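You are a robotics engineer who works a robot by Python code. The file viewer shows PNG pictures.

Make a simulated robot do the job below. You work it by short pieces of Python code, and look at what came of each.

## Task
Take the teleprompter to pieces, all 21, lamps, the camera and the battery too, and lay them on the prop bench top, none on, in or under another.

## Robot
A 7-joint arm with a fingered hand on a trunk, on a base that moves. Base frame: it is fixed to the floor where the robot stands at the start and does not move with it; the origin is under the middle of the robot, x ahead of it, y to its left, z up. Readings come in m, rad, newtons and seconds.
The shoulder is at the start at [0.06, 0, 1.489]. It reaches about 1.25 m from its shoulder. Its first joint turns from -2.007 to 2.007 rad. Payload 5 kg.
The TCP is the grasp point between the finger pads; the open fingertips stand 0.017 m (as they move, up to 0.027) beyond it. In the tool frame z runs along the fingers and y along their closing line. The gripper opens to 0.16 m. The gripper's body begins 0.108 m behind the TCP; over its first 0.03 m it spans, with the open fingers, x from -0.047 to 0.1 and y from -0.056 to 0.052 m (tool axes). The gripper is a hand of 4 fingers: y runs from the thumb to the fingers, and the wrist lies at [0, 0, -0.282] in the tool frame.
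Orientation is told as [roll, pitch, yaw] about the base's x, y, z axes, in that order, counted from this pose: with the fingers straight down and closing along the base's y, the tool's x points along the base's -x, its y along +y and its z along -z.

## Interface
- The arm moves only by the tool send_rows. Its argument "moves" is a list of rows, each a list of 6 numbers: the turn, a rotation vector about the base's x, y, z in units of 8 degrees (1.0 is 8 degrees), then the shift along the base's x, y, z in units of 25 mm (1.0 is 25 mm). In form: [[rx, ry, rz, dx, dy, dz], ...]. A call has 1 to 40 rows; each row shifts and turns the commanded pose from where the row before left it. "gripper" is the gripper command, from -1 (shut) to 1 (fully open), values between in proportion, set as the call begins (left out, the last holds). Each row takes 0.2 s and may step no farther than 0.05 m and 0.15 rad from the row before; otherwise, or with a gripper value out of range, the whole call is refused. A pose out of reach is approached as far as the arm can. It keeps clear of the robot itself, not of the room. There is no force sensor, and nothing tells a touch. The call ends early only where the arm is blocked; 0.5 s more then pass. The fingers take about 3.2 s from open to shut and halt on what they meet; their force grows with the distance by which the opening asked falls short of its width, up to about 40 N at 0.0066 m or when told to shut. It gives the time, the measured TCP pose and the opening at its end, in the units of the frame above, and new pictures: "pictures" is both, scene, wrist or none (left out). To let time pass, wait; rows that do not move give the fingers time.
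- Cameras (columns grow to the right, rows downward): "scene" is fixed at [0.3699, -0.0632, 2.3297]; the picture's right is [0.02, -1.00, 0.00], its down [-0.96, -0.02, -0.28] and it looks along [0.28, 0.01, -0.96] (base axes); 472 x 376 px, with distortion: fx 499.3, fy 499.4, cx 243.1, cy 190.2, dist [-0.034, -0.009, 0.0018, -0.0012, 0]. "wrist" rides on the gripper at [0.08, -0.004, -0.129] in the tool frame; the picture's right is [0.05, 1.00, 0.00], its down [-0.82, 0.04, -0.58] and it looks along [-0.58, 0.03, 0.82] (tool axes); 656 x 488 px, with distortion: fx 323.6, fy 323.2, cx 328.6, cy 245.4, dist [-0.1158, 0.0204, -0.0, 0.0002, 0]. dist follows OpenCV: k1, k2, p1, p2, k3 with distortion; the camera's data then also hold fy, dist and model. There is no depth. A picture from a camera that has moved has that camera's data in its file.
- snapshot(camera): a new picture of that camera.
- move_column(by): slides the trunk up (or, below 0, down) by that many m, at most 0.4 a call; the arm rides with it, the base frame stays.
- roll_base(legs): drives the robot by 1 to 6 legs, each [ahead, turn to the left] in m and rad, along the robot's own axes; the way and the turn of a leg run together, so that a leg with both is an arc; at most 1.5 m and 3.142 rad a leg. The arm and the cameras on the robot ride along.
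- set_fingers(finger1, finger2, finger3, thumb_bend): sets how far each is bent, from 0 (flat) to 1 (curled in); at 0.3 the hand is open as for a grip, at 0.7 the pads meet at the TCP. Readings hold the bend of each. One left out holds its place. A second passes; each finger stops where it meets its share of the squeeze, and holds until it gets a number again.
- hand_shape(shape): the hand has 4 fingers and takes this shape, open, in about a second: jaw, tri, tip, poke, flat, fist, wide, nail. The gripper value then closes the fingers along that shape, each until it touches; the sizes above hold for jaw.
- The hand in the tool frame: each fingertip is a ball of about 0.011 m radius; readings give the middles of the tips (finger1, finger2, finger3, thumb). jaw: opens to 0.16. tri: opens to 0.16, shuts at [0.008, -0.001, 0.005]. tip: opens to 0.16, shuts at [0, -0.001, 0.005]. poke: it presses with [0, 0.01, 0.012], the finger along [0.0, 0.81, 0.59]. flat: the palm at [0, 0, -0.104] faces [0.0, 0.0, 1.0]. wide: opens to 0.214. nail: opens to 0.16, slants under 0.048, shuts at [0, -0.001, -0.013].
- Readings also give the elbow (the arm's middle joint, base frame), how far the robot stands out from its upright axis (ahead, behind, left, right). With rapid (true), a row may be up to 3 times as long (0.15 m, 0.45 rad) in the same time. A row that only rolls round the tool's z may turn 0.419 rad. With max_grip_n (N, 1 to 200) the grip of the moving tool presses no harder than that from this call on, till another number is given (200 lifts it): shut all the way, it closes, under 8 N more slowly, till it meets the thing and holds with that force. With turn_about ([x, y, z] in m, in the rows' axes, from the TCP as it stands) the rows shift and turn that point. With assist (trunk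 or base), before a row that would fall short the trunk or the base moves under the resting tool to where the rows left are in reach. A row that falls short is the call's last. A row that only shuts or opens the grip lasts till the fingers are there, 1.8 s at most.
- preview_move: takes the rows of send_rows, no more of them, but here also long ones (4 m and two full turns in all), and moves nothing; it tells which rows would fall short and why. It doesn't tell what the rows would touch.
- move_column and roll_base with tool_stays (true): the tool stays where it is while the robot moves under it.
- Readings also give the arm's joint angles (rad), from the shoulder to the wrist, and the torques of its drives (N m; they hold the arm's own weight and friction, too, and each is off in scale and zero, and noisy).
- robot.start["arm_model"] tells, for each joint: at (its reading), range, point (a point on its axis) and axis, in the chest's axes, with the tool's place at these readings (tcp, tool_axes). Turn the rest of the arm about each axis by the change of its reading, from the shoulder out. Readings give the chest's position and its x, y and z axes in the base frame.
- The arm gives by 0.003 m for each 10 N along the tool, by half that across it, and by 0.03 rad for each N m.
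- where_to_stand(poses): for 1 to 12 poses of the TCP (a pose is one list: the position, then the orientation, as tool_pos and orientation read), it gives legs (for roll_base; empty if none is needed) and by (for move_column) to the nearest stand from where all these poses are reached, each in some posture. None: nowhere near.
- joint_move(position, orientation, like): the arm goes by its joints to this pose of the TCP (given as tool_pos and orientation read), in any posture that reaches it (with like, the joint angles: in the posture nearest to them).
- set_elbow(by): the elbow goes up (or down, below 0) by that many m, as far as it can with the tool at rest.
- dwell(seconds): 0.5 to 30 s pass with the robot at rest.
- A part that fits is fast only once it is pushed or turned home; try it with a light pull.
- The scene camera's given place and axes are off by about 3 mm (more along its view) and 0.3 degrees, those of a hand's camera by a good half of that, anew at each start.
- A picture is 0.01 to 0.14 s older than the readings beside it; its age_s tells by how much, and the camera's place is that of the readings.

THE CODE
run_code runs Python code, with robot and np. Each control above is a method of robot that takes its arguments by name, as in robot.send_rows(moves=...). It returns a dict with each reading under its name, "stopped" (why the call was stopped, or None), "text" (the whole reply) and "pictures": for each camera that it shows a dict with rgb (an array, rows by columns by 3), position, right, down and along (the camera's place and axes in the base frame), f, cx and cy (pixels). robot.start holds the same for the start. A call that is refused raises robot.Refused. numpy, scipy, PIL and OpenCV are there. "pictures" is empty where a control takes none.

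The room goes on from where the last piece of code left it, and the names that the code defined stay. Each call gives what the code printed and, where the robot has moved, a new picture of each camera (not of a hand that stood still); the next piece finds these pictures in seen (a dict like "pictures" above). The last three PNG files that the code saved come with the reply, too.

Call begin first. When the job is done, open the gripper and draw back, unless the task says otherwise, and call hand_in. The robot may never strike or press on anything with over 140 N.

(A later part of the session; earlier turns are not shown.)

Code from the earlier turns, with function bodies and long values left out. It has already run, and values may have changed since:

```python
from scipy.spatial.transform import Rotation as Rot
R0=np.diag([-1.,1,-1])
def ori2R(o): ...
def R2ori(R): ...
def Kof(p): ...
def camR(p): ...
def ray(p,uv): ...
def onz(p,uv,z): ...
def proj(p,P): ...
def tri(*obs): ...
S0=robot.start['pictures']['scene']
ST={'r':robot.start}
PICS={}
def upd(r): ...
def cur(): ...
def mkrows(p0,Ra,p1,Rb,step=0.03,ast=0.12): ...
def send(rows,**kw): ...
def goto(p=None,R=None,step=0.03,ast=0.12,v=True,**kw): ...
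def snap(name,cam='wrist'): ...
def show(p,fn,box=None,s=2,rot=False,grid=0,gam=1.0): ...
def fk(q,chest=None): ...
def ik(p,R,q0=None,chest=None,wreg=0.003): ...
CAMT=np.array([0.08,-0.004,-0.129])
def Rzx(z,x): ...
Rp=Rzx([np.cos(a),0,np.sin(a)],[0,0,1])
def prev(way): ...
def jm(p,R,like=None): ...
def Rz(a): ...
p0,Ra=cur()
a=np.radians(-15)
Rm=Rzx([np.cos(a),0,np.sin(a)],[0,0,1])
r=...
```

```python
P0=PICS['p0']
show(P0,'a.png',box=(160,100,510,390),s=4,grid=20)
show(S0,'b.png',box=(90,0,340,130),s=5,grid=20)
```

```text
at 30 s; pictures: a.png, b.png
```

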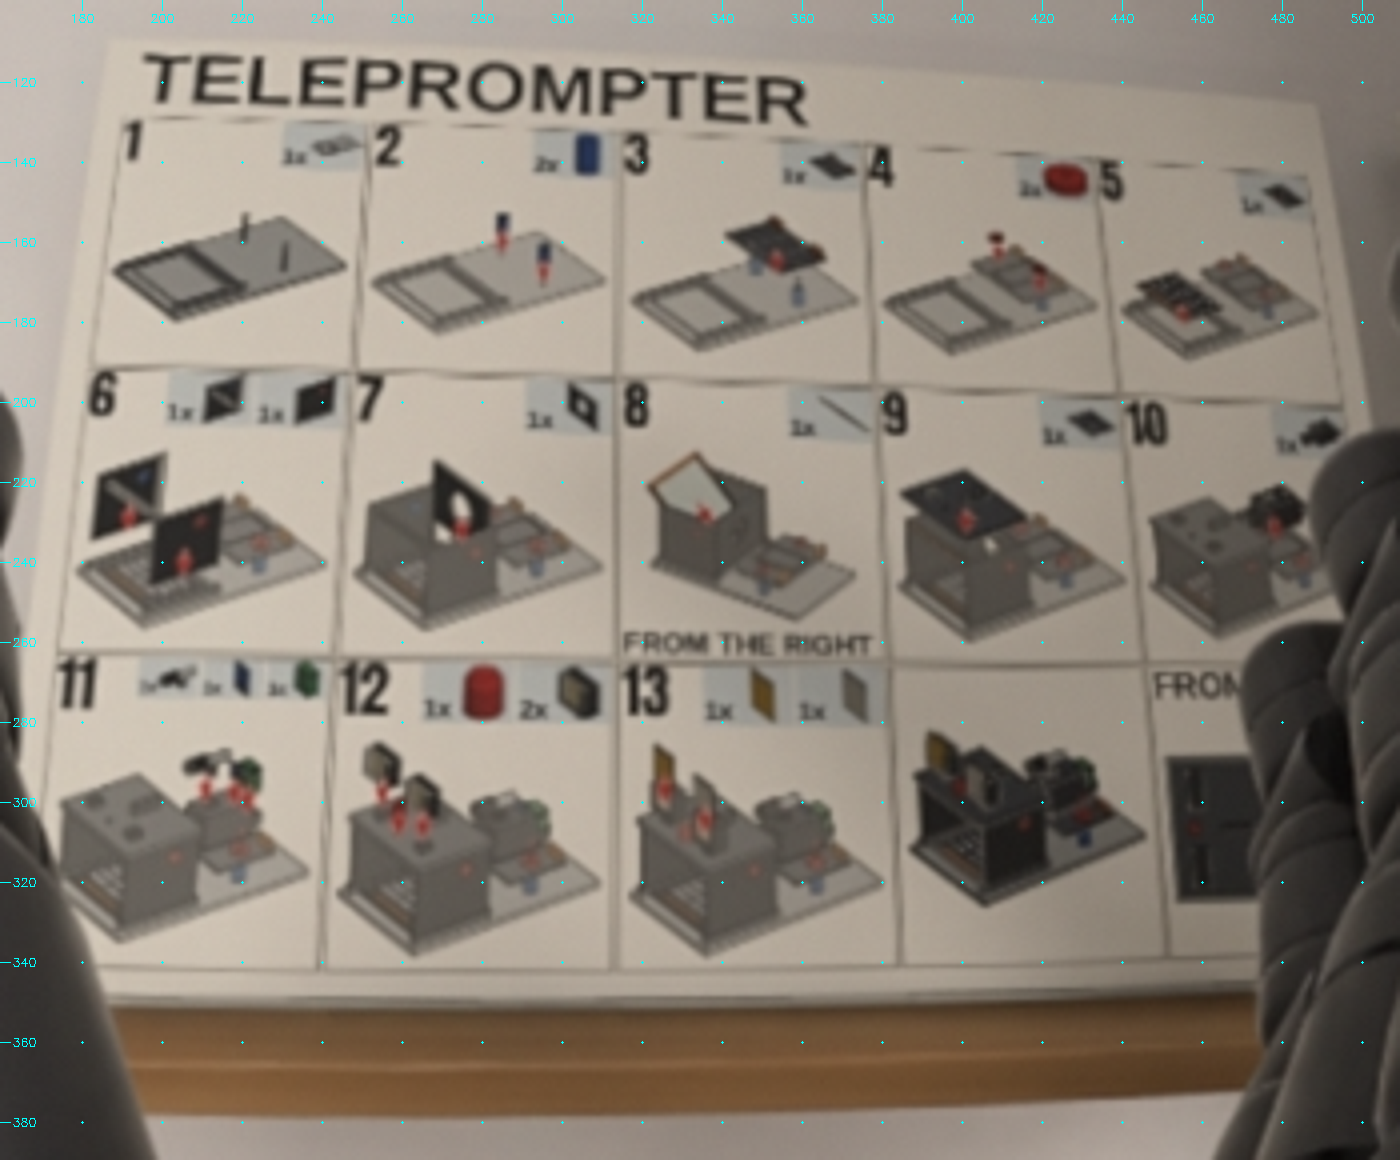

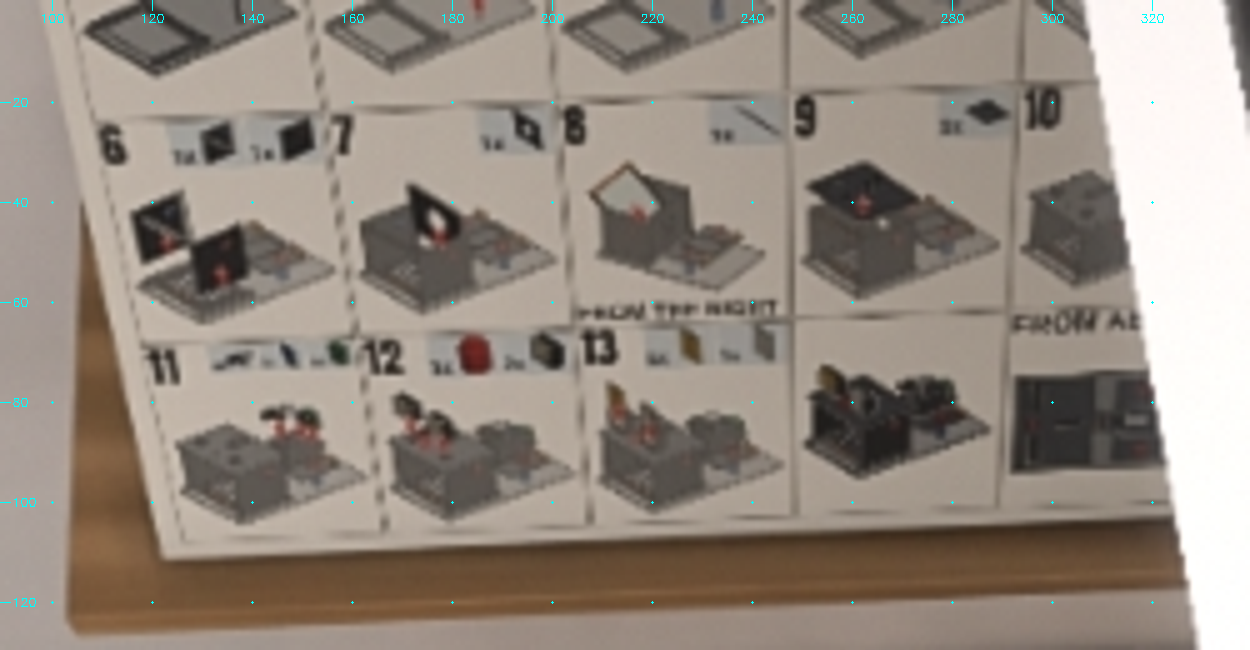

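```python
pr=[((126,107.5),(166,340)),((248.5,102.5),(384,341)),((247.5,63.5),(381,264.5)),((161,66),(243.5,263)),((246.5,18),(378,195.5)),((154.5,22),(248,192)),((207.5,104),(313,341.5))]
X=[]
for s,w in pr:
    x,e=tri((S0,s),(P0,w));X.append(x);print(x,e)
X=np.array(X[1:]);c=X.mean(0);n=np.linalg.svd(X-c)[2][2];n*=-np.sign(n[0]);print(c,n)
PC,PN=c,n
```

```text
[0.7966 0.177  1.4319] [0.0008, 0.0008]
[ 0.8106 -0.0654  1.4338] [0.0017, 0.0017]
[ 0.8521 -0.0619  1.5113] [0.0016, 0.0016]
[0.8455 0.0986 1.509 ] [0.0012, 0.0012]
[ 0.8965 -0.059   1.5872] [0.0019, 0.0019]
[0.8865 0.1008 1.5863] [0.0012, 0.0012]
[0.8062 0.0152 1.4334] [0.0018, 0.0018]
[0.8496 0.0047 1.5102] [-0.873  -0.0411  0.486 ]
at 30 s; pictures: none, as the robot has not moved
```

```python
a=np.radians(6);Rq=Rzx([np.cos(a),0,np.sin(a)],[0,0,1])
up=np.array([0.486,0,0.873])
def camto(c,R,**kw): return goto(np.array(c)-R@CAMT,R,**kw)
k=0
for y,s in [(0.085,0.05),(-0.05,0.05),(-0.05,-0.03),(0.085,-0.03)]:
    t=PC+np.array([0,y-PC[1],0])+up*s; t-=PN*((t-PC)@PN)
    r=camto(t+PN*0.225,Rq,step=0.02);print(r['elbow'])
    if r['stopped']:break
    k+=1;snap('q%d'%k)
show('q1','a.png',box=(150,60,500,350),s=4);show('q2','b.png',box=(150,60,500,350),s=4)
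```

```text
at [0.81   0.0731 1.5972] err [-1.2  1.5 -1.5] aerr 0.01 w 0.1599 t 32.7
[0.0845, -0.0233, 1.6407]
at [ 0.8195 -0.0636  1.5946] err [ 3.5 -0.4 -1.4] aerr 0.006 w 0.1599 t 35.2
[0.082, -0.0954, 1.6319]
at [ 0.7743 -0.0612  1.5274] err [-2.9  2.   1.3] aerr 0.009 w 0.1599 t 36.7
[0.0572, -0.0976, 1.6424]
at [0.772  0.0704 1.5292] err [-0.3 -1.2  0.4] aerr 0.003 w 0.1599 t 38.6
[0.0696, -0.045, 1.6425]
at 39 s; pictures: scene, wrist, a.png, b.png
```

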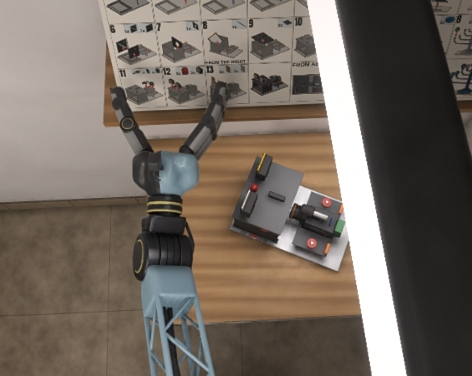

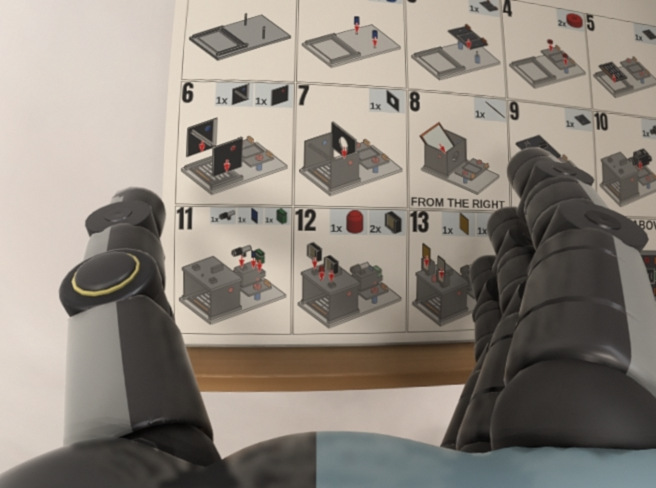

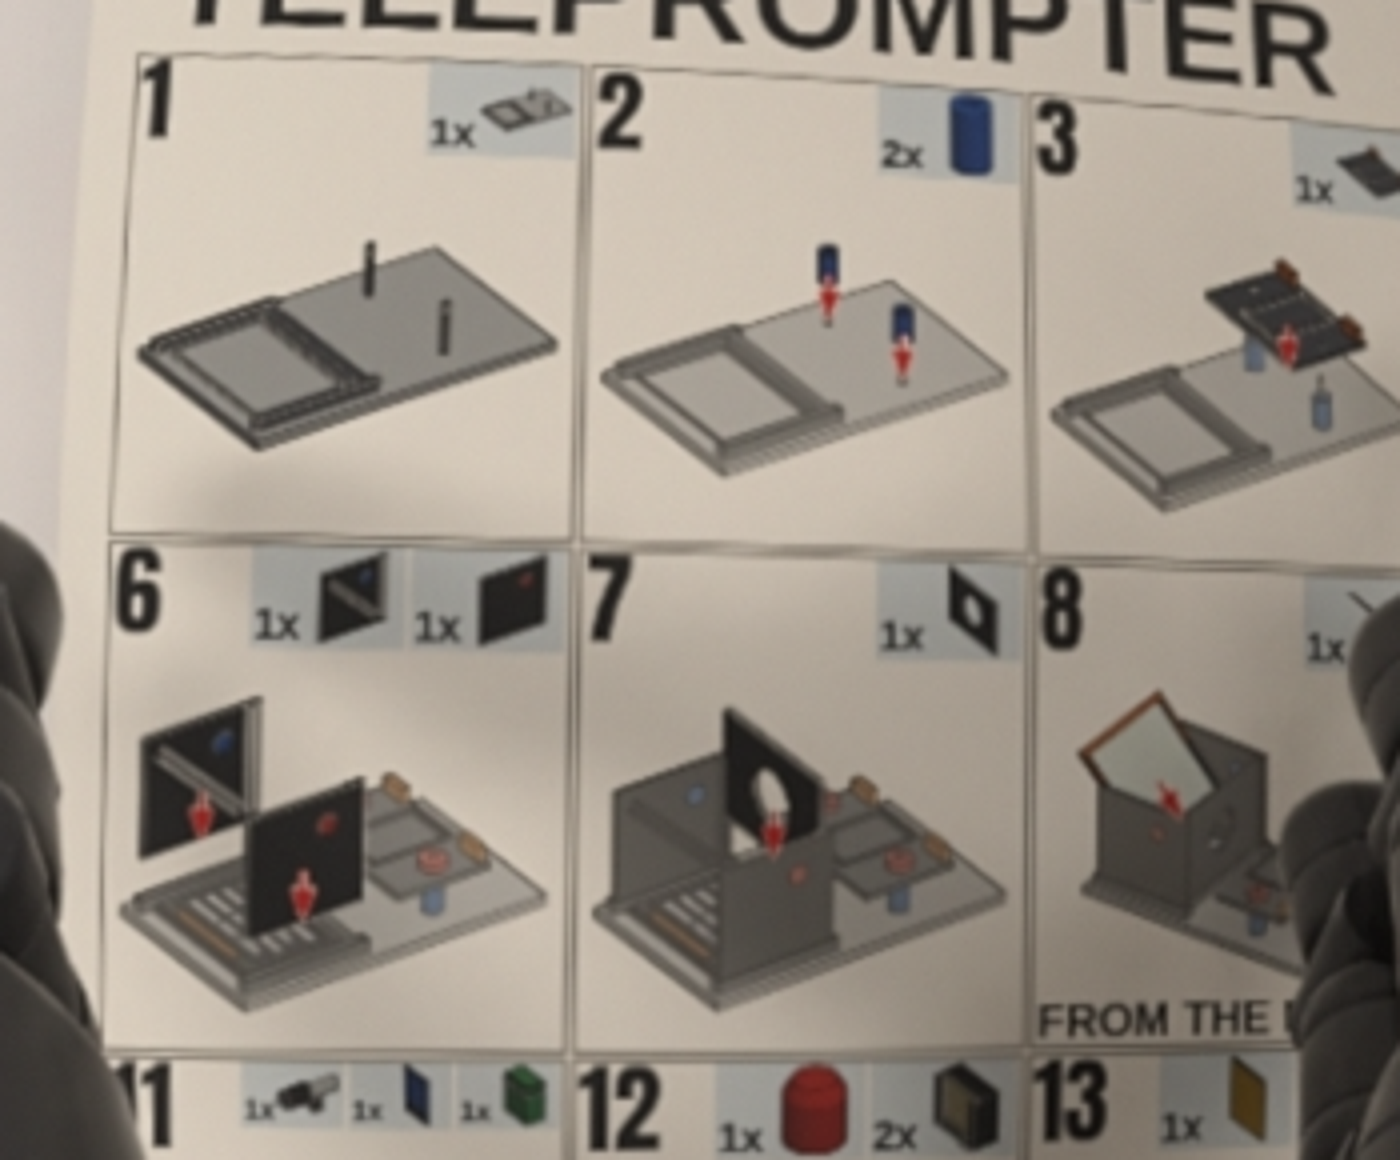

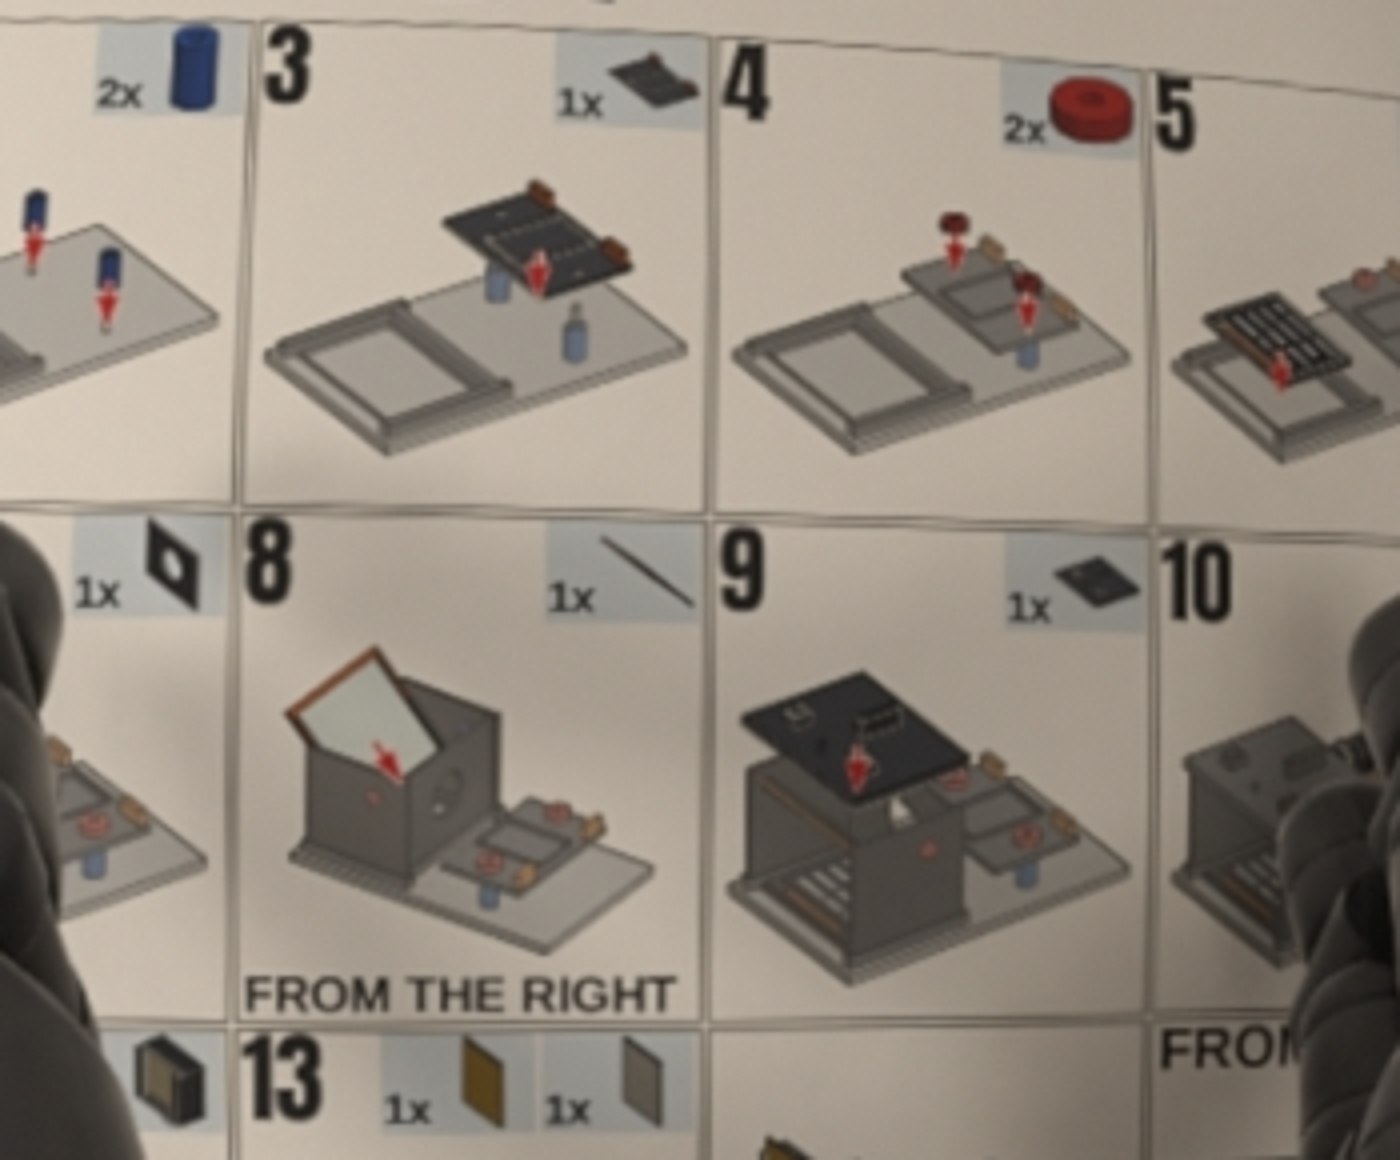

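```python
show('q3','a.png',box=(150,90,500,380),s=4);show('q4','b.png',box=(150,90,500,380),s=4)
```

```text
at 39 s; pictures: a.png, b.png
```

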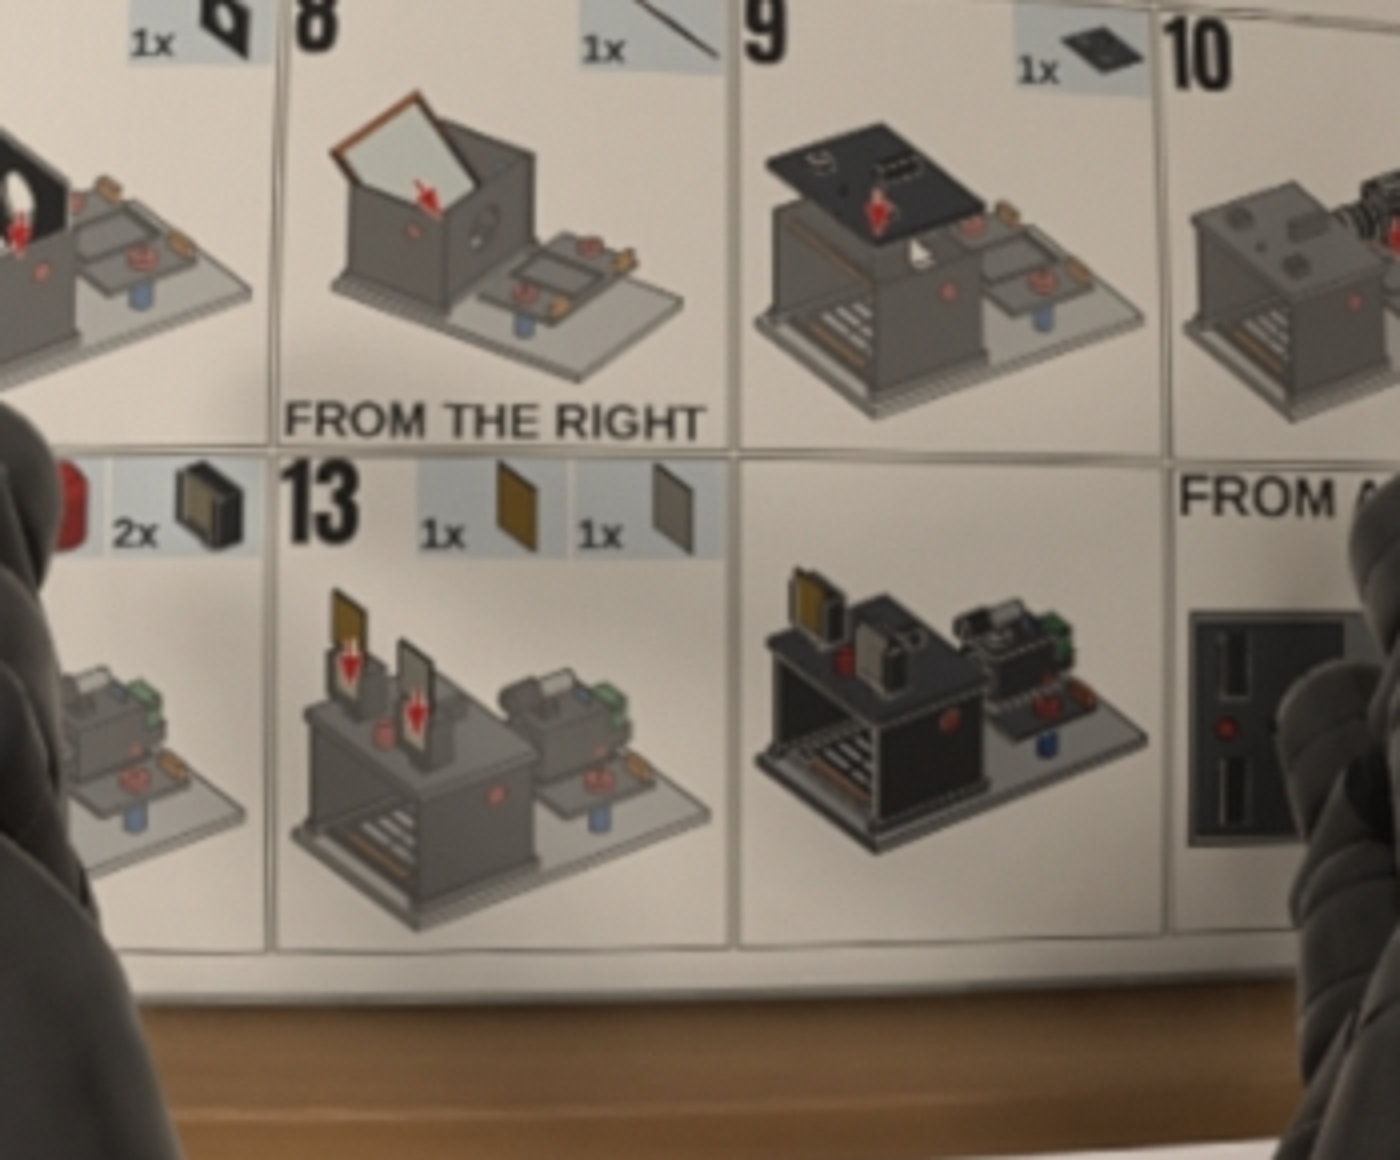

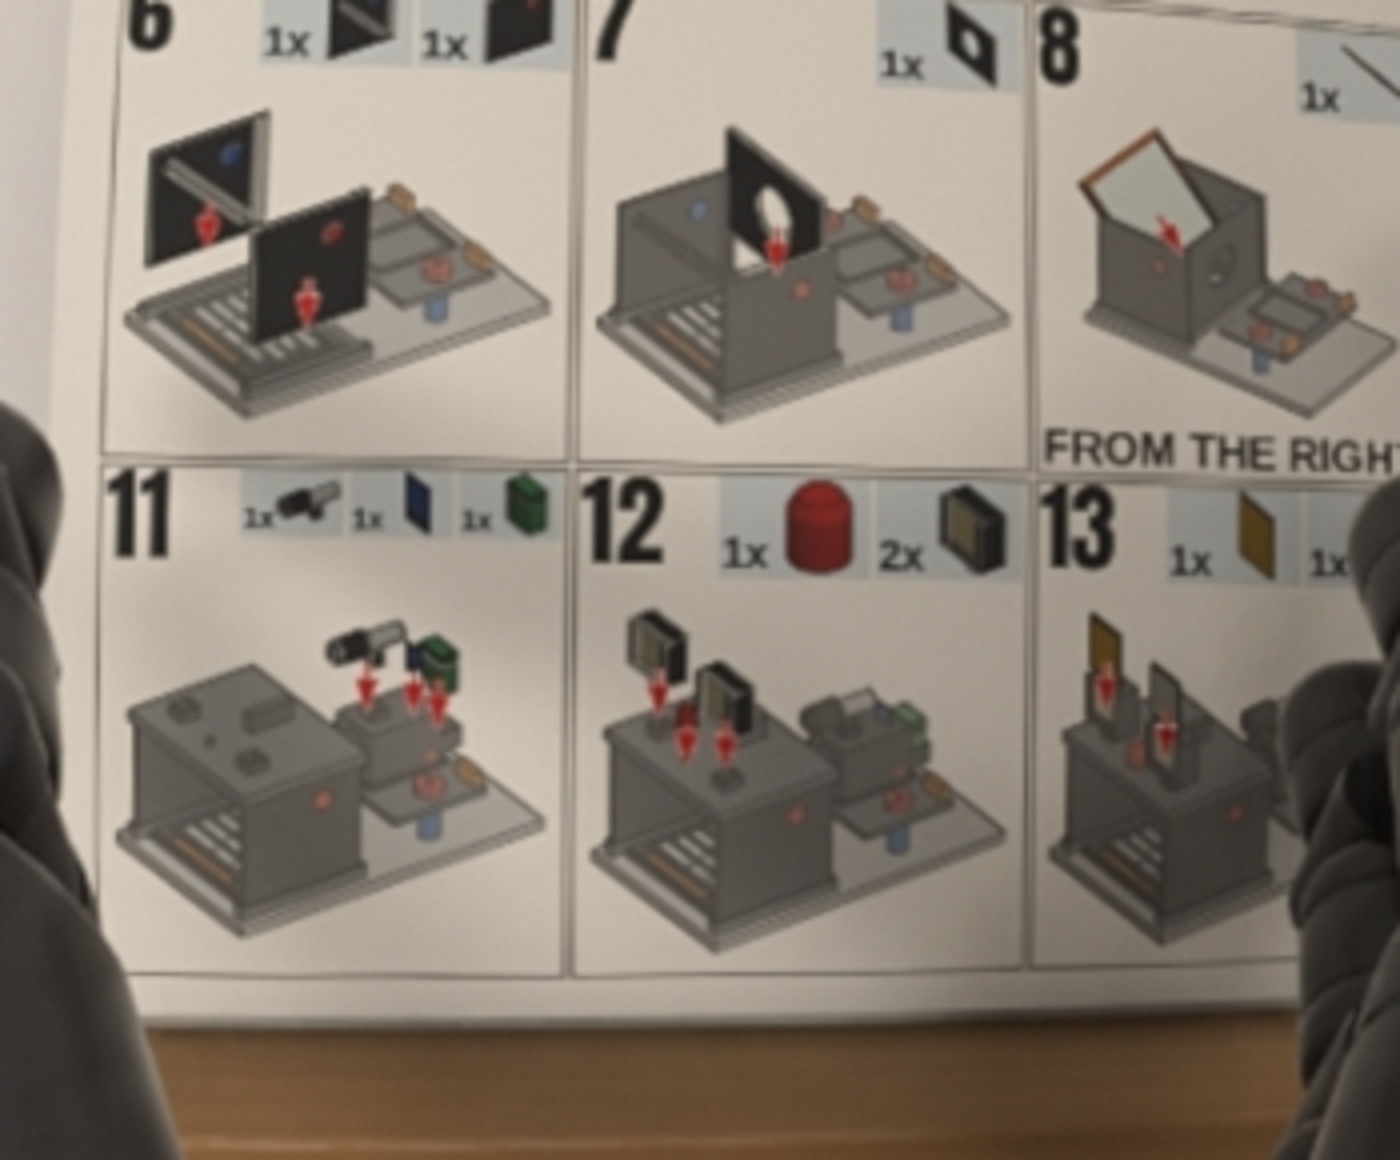

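```python
r=goto([0.64,0,1.5],Rq)
a=np.radians(-55);Rd=Rzx([np.cos(a),0,np.sin(a)],[0,0,1])
r=goto([0.62,-0.05,1.3],Rzx([np.cos(-.5),0,np.sin(-.5)],[0,0,1]))
r=goto([0.62,-0.15,1.15],Rd);print(r['joint angles'],r['elbow'])
r=upd(robot.roll_base(legs=[[0.15,0]],tool_stays=True));print(r['text'])
snap('d');show('d','a.png')
```

```text
at [0.6406 0.0025 1.5002] err [0.6 2.5 0.2] aerr 0.006 w 0.1599 t 40.2
at [ 0.6185 -0.0546  1.2985] err [-1.5 -4.6 -1.5] aerr 0.006 w 0.1599 t 42.6
at [ 0.618  -0.1493  1.1515] err [-2.   0.7  1.5] aerr 0.006 w 0.1599 t 44.3
[0.613, 0.415, 0.461, 1.862, -0.154, 0.305, 1.463] [0.0685, -0.1212, 1.6346]
clock: 48.0
tool_pos: [0.6239, -0.1504, 1.1517]
orientation: [0.003, 0.611, 3.135]
gripper_width: 0.1599
shape: jaw
bend: [0.3, 0.3, 0.3, 0.3]
fingertips: [[0.0298, 0.0906, 0.0062], [0.0005, 0.0902, 0.0058], [-0.03, 0.0896, 0.0065], [0.0006, -0.0921, 0.0045]]
joint angles: [1.068, 0.197, 0.815, 2.217, 0.138, 0.202, 1.143]
joint torques: [3.48, -16.1, -3.48, -18.32, 0.19, -1.29, -0.52]
elbow: [0.109, -0.0944, 1.6741]
trunk travel left (down, up): [-0.545, 0.445]
robot x, y, heading: [-0.0405, -0.0018, -0.003]
stands out: [0.71, 0.31, 0.35, 0.35]
chest position: [-0.0419, -0.0011, 1.1895]
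chest axes: [[1.0, -0.0024, 0.0002], [0.0024, 1.0, 0.0001], [-0.0002, -0.0001, 1.0]]
at 48 s; pictures: scene, wrist, a.png
```

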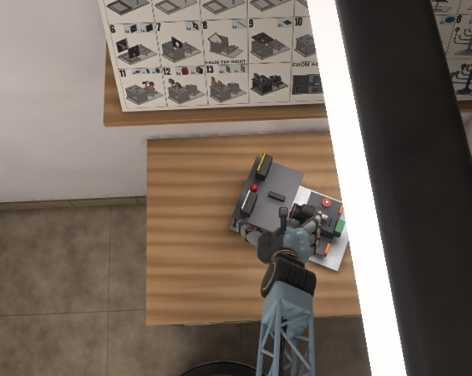

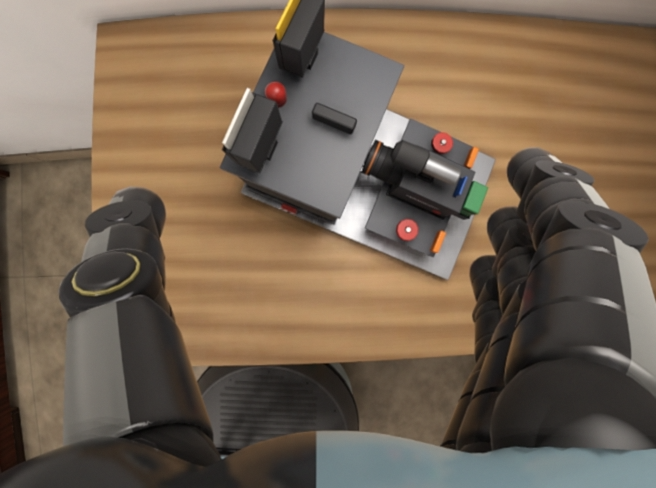

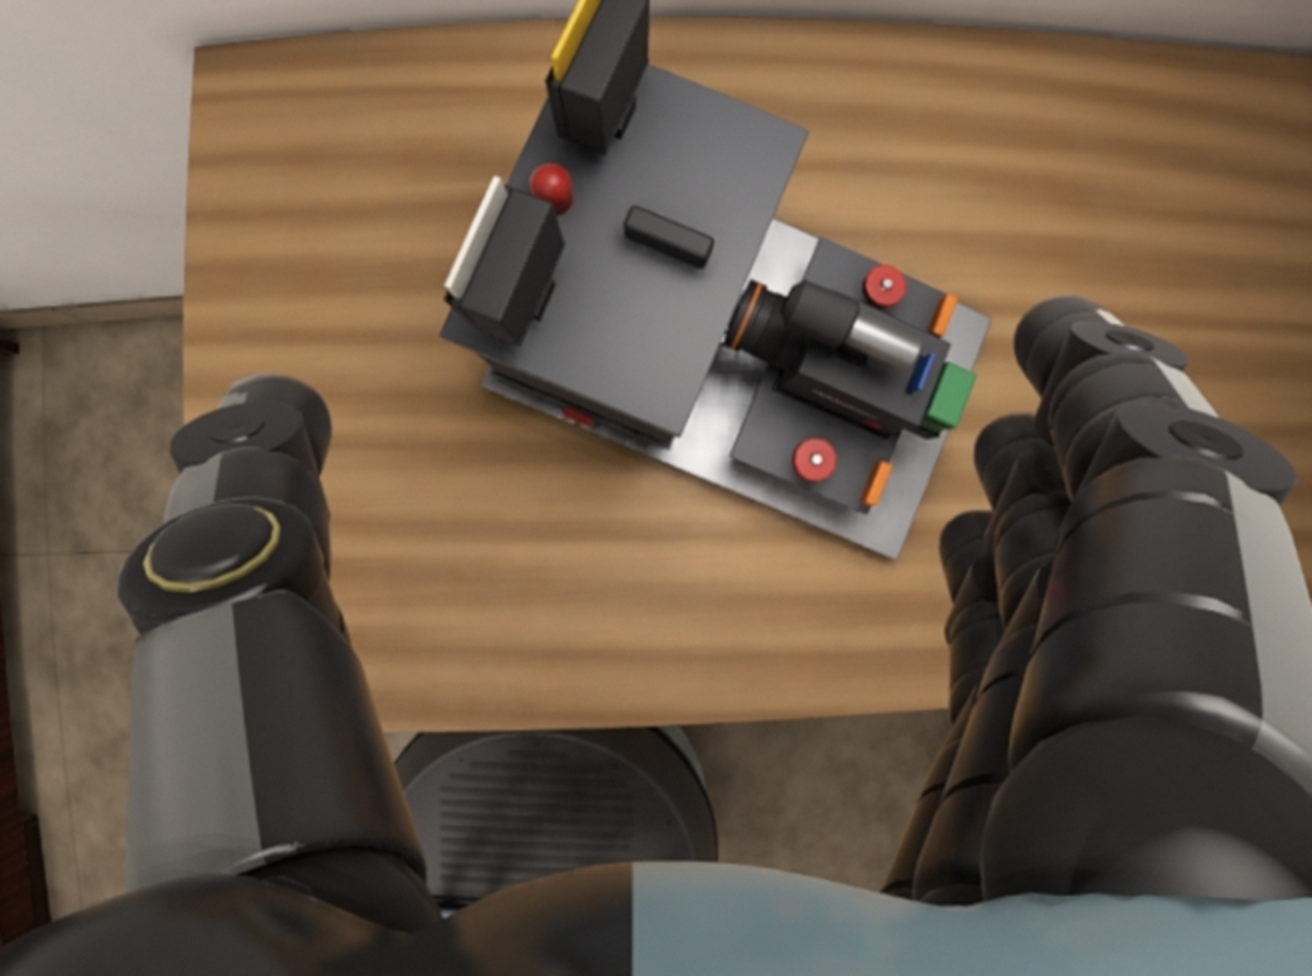

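```python
def RT(yaw,tilt=0,roll=0): return Rz(yaw)@Rot.from_rotvec([0,-tilt,0]).as_matrix()@Rot.from_rotvec([roll,0,0]).as_matrix()@R0
def path(p0,Ra,p1,Rb,q7,step=0.03,ast=0.13):
    za,zb=Ra[:,2],Rb[:,2];ax=np.cross(za,zb);s=np.linalg.norm(ax)
    sw=ax/s*np.arctan2(s,za@zb) if s>1e-9 else np.zeros(3)
    M=(Rot.from_rotvec(sw).as_matrix()@Ra).T@Rb;tw=np.arctan2(M[1,0],M[0,0])
    if abs(tw)>1.0:
        tw=min([tw,tw-2*np.pi,tw+2*np.pi],key=lambda t:abs(q7+t-0.3)+(0 if abs(t)<np.pi else 0.3))
    dp=np.array(p1,float)-p0
    n=max(1,int(np.ceil(max(np.linalg.norm(dp)/step,np.hypot(np.linalg.norm(sw),tw)/ast))))
    return [(p0+dp*k/n,Rot.from_rotvec(sw*k/n).as_matrix()@Ra@Rz(tw*k/n)) for k in range(n+1)],tw
def torows(ps):
    return [list(map(float,np.r_[Rot.from_matrix(b[1]@a[1].T).as_rotvec()/np.radians(8),(b[0]-a[0])/0.025])) for a,b in zip(ps[:-1],ps[1:])]
# rough obstacles
O0=np.array([0.697,-0.012,0.77]);ang=np.radians(-110.7);U=np.array([np.cos(ang),np.sin(ang),0]);V=np.array([-U[1],U[0],0]);Z=np.array([0,0,1.])
def loc(P): return (np.array(P)-O0)@np.c_[U,V,Z]
def wld(u,v,w): return O0+u*U+v*V+w*Z
BOX={'hood':((0,0,0),(0.17,0.2,0.26)),'cam':((0.16,0,0),(0.37,0.2,0.17))}
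HP=[(x,y,z,r) for x in(-0.03,0.03) for y,z,r in[(0.091,0.006,0.012),(0.075,-0.04,0.016),(0.05,-0.09,0.022)]]+[(0,-0.093,0.004,.012),(0,-0.08,-0.04,.018),(0,-0.05,-0.09,.025),(0.085,0,-0.135,0.025),(0,0,-0.14,0.06),(0,0,-0.22,0.05),(0,0,-0.282,0.07)]
HP=np.array(HP)
def clear(p,R,hp=None):
    hp=HP if hp is None else hp
    P=p+hp[:,:3]@R.T;L=loc(P);out={}
    for k,(a,b) in BOX.items(): out[k]=(np.linalg.norm(np.maximum(0,np.maximum(np.array(a)-L,L-np.array(b))),axis=1)-hp[:,3]).min()
    out['shelf']=(np.linalg.norm(np.maximum(0,np.c_[0.765-P[:,0],P[:,1]-0.23,1.385-P[:,2]]),axis=1)-hp[:,3]).min()
    out['wall']=(1.01-P[:,0]-hp[:,3]).min();out['rwall']=(P[:,1]+0.745-hp[:,3]).min();out['bench']=(P[:,2]-0.77-hp[:,3]).min()
    return out
def mv(p=None,R=None,step=0.03,ast=0.13,chk=0.015,v=True,dry=False,**kw):
    p0,Ra=cur();p=p0 if p is None else np.array(p,float);R=Ra if R is None else R
    ps,tw=path(p0,Ra,p,R,ST['r']['joint angles'][6],step,ast)
    if chk is not None:
        cs=[clear(*x) for x in ps[1:]];m={k:round(min(c[k] for c in cs),3) for k in cs[0]}
        if dry:print(m,tw)
        if min(m.values())<chk and not dry: raise Exception('clearance %s'%m)
    rows=torows(ps)
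    if len(rows)>3 or dry:
        k=int(np.ceil(len(ps)/39));pv=robot.preview_move(moves=torows(ps[:-1:k]+[ps[-1]]))['text']
        if dry: print(pv.split('\n')[0]);return
        if not pv.startswith('every'): raise Exception(pv)
    r=send(rows,**kw);p1,Rb=cur()
    if v: print('at',p1,'loc',loc(p1),'err',np.round((p1-p)*1000,1),'aerr %.3f'%np.linalg.norm(Rot.from_matrix(Rb@R.T).as_rotvec()),'w',r['gripper_width'],'q7 %.2f elb %.2f'%(r['joint angles'][6],r['elbow'][2]),'t',r['clock'])
    if r['stopped']: raise Exception('stopped')
    return r
CAMA=np.array([-0.5776,0.0282,0.8159])
def lookpose(t,yaw,tilt,d):
    R=RT(yaw,tilt);c=np.array(t)-d*(R@CAMA);return c-R@CAMT,R
def snap(name,cam='wrist'):
    r=robot.snapshot(camera=cam); p=dict(r['pictures'][cam]); p['tp'],p['tR']=cur(); PICS[name]=p; return p
yV=np.arctan2(V[1],V[0]);yU=np.arctan2(U[1],U[0])
for t,yaw,tilt,d in [(wld(0.08,0.1,0.16),yU,0.4,0.36),(wld(0.08,0.1,0.16),yV,0.45,0.36),(wld(0.27,0.1,0.08),yV,0.45,0.33),(wld(0.27,0.1,0.08),yU+np.pi,0.3,0.33)]:
    p,R=lookpose(t,yaw,tilt,d);print(p,{k:round(x,3) for k,x in clear(p,R).items()})
```

```text
[0.8208 0.0502 1.0319] {'hood': np.float64(0.06), 'cam': np.float64(0.24), 'shelf': np.float64(0.023), 'wall': np.float64(0.08), 'rwall': np.float64(0.723), 'bench': np.float64(0.233)}
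[ 0.5853 -0.0619  1.0227] {'hood': np.float64(0.045), 'cam': np.float64(0.104), 'shelf': np.float64(0.244), 'wall': np.float64(0.353), 'rwall': np.float64(0.583), 'bench': np.float64(0.222)}
[ 0.543  -0.2481  0.9282] {'hood': np.float64(0.022), 'cam': np.float64(0.019), 'shelf': np.float64(0.323), 'wall': np.float64(0.395), 'rwall': np.float64(0.397), 'bench': np.float64(0.128)}
[ 0.6481 -0.4394  0.9513] {'hood': np.float64(0.205), 'cam': np.float64(0.01), 'shelf': np.float64(0.15), 'wall': np.float64(0.263), 'rwall': np.float64(0.158), 'bench': np.float64(0.155)}
at 48 s; pictures: none, as the robot has not moved
```

```python
p,R=lookpose(wld(0.06,0.1,0.14),yU,0.55,0.37)
mv([0.66,0.05,1.12],RT(yU,0.4));mv(p,R);snap('v1')
p,R=lookpose(wld(0.06,0.1,0.15),yU+0.7,0.5,0.39);mv(p,R);snap('v2')
p,R=lookpose(wld(0.08,0.1,0.16),yV-0.1,0.5,0.37);mv(p,R);snap('v3')
for i,f in zip((1,2,3),'abc'): show('v%d'%i,f+'.png',rot=True)
```

```text
Traceback (most recent call last):
  File "code19", line 3, in <module>
    mv([0.66,0.05,1.12],RT(yU,0.4));mv(p,R);snap('v1')
    ~~^^^^^^^^^^^^^^^^^^^^^^^^^^^^^
  File "code18", line 34, in mv
    if min(m.values())<chk and not dry: raise Exception('clearance %s'%m)
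                                        ^^^^^^^^^^^^^^^^^^^^^^^^^^^^^^^^^
Exception: clearance {'hood': np.float64(0.085), 'cam': np.float64(0.184), 'shelf': np.float64(-0.004), 'wall': np.float64(0.241), 'rwall': np.float64(0.504), 'bench': np.float64(0.32)}
at 48 s; pictures: none, as the robot has not moved
```

```python
p,R=lookpose(wld(0.06,0.1,0.14),yU,0.55,0.37);print(p)
mv([0.62,0.08,1.10],RT(yU,0.55));mv([0.66,0.1,1.0],R);mv(p,R);snap('v1')
p,R=lookpose(wld(0.06,0.1,0.15),yU+0.7,0.5,0.39);mv(p,R);snap('v2')
p,R=lookpose(wld(0.08,0.1,0.16),yV-0.1,0.5,0.37);mv(p,R);snap('v3')
for i,f in zip((1,2,3),'abc'): show('v%d'%i,f+'.png',rot=True)
```

```text
[0.8356 0.09   0.9875]
at [0.6177 0.0817 1.1014] loc [-0.0596 -0.1073  0.3314] err [-2.3  1.7  1.4] aerr 0.008 w 0.1599 q7 1.12 elb 1.57 t 51.1
at [0.6599 0.0957 0.9965] loc [-0.0876 -0.0728  0.2265] err [-0.1 -4.3 -3.5] aerr 0.004 w 0.1599 q7 1.19 elb 1.50 t 52.5
at [0.838  0.0934 0.9894] loc [-0.1484  0.0946  0.2194] err [2.4 3.4 1.9] aerr 0.002 w 0.1599 q7 0.89 elb 1.36 t 54.8
at [0.6914 0.1003 1.0161] loc [-0.1031 -0.0449  0.2461] err [ 1.2  0.3 -0.3] aerr 0.010 w 0.1599 q7 0.74 elb 1.55 t 56.5
at [ 0.5826 -0.0398  1.0195] loc [ 0.0664 -0.0972  0.2495] err [ 2.5 -1.   1.9] aerr 0.004 w 0.1599 q7 0.36 elb 1.64 t 58.1
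at 58 s; pictures: scene, wrist, a.png, b.png, c.png
```

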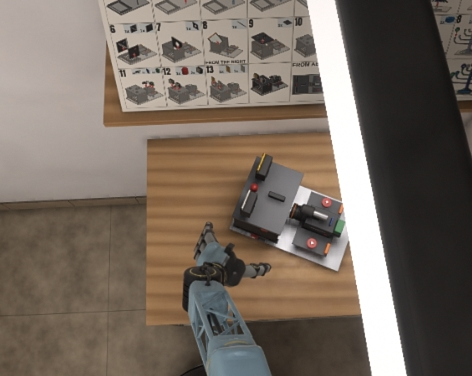

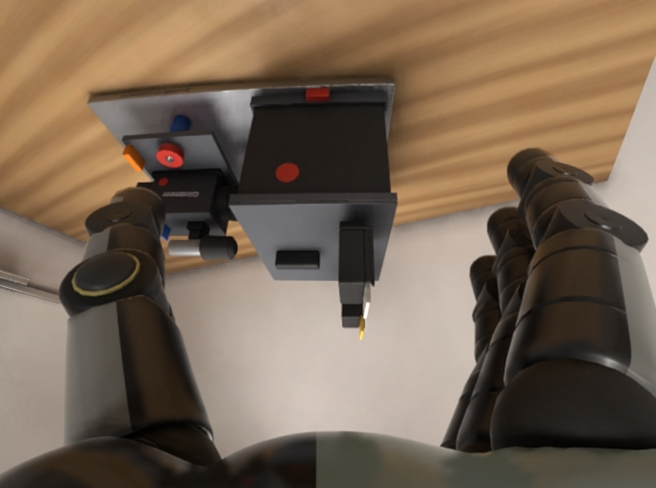

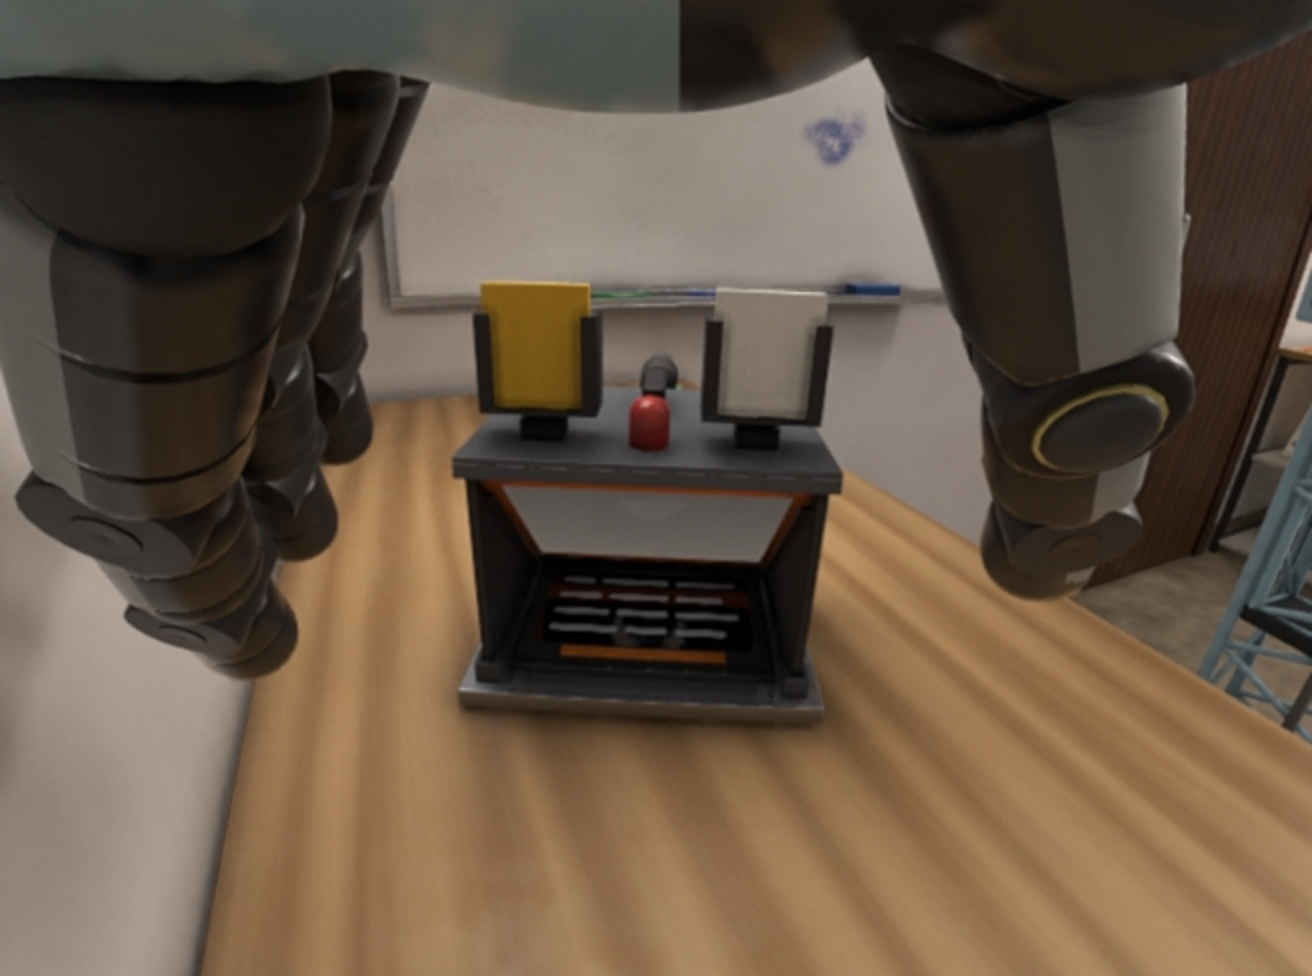

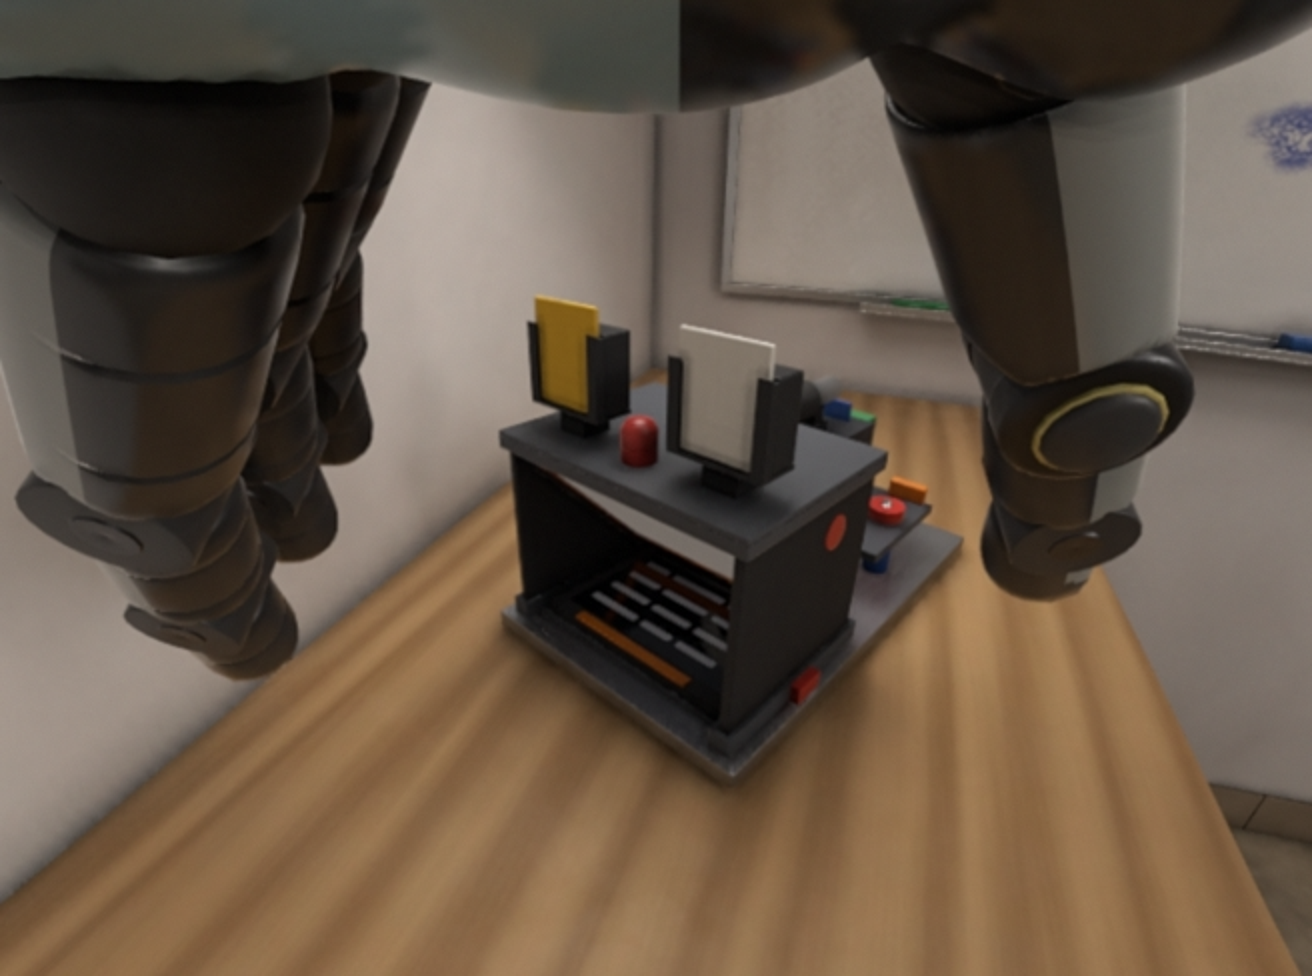

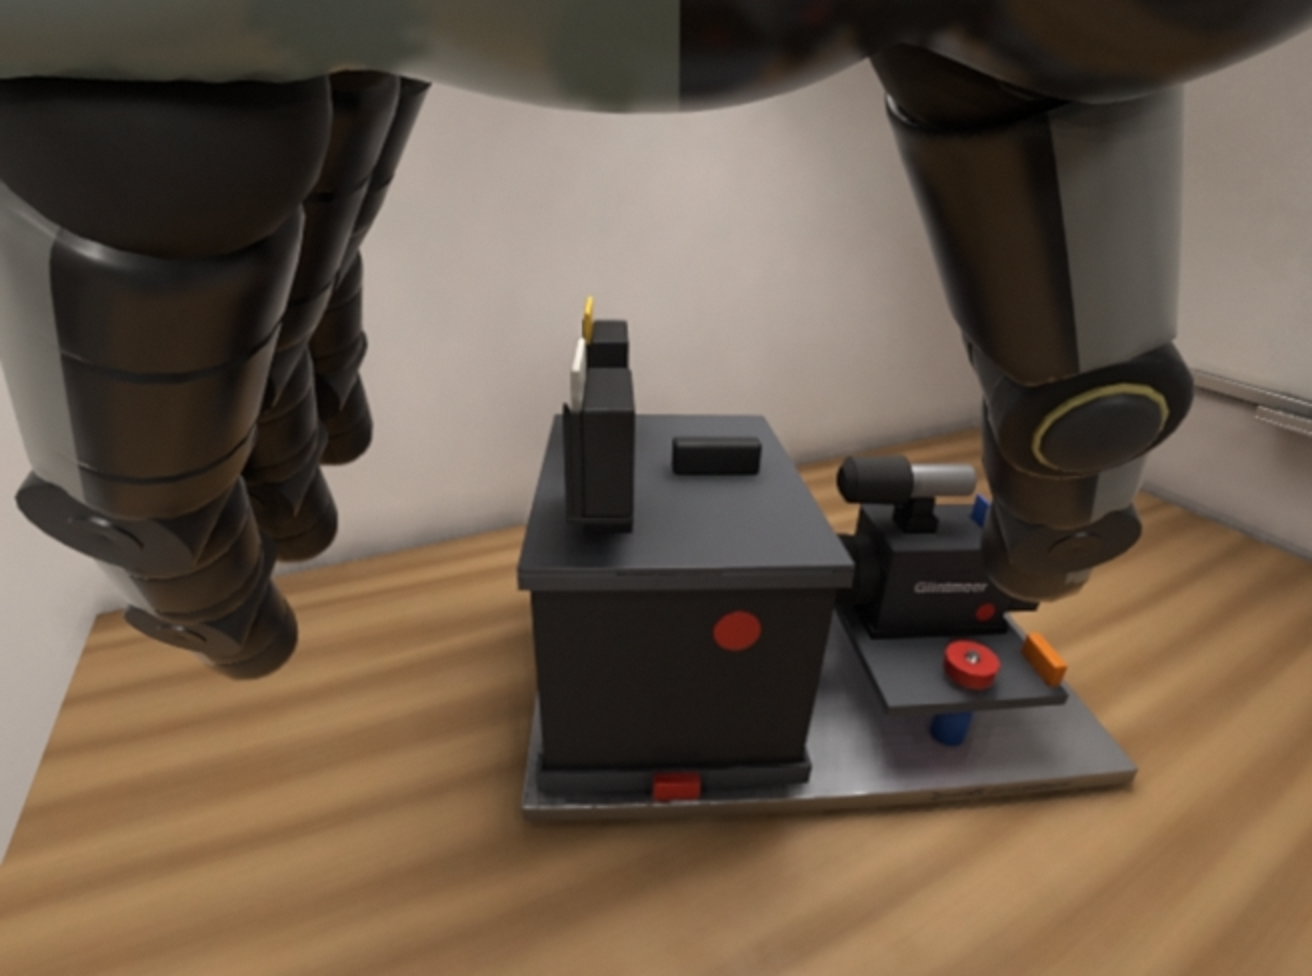

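```python
p,R=lookpose(wld(0.25,0.1,0.10),yV+0.15,0.55,0.36);mv(p,R);snap('v4')
p,R=lookpose(wld(0.27,0.1,0.10),yV+0.9,0.4,0.35);mv(p,R);snap('v5')
p,R=lookpose(wld(0.27,0.1,0.10),yV+1.57,0.2,0.35);mv(p,R);snap('v6')
for i,f in zip((4,5,6),'abc'): show('v%d'%i,f+'.png',rot=True)
```

```text
at [ 0.5069 -0.2438  0.9419] loc [ 0.284  -0.0959  0.1719] err [-3.2  2.5 -1.7] aerr 0.009 w 0.1599 q7 0.56 elb 1.58 t 60.1
at [ 0.5492 -0.397   0.9697] loc [ 0.4124 -0.0022  0.1997] err [-0.  -3.   3.1] aerr 0.003 w 0.1599 q7 -0.27 elb 1.58 t 61.7
at [ 0.6442 -0.4455  0.9959] loc [0.4242 0.1038 0.2259] err [-3.  -2.5 -3.3] aerr 0.004 w 0.1599 q7 -0.63 elb 1.50 t 63.3
at 63 s; pictures: scene, wrist, a.png, b.png, c.png
```

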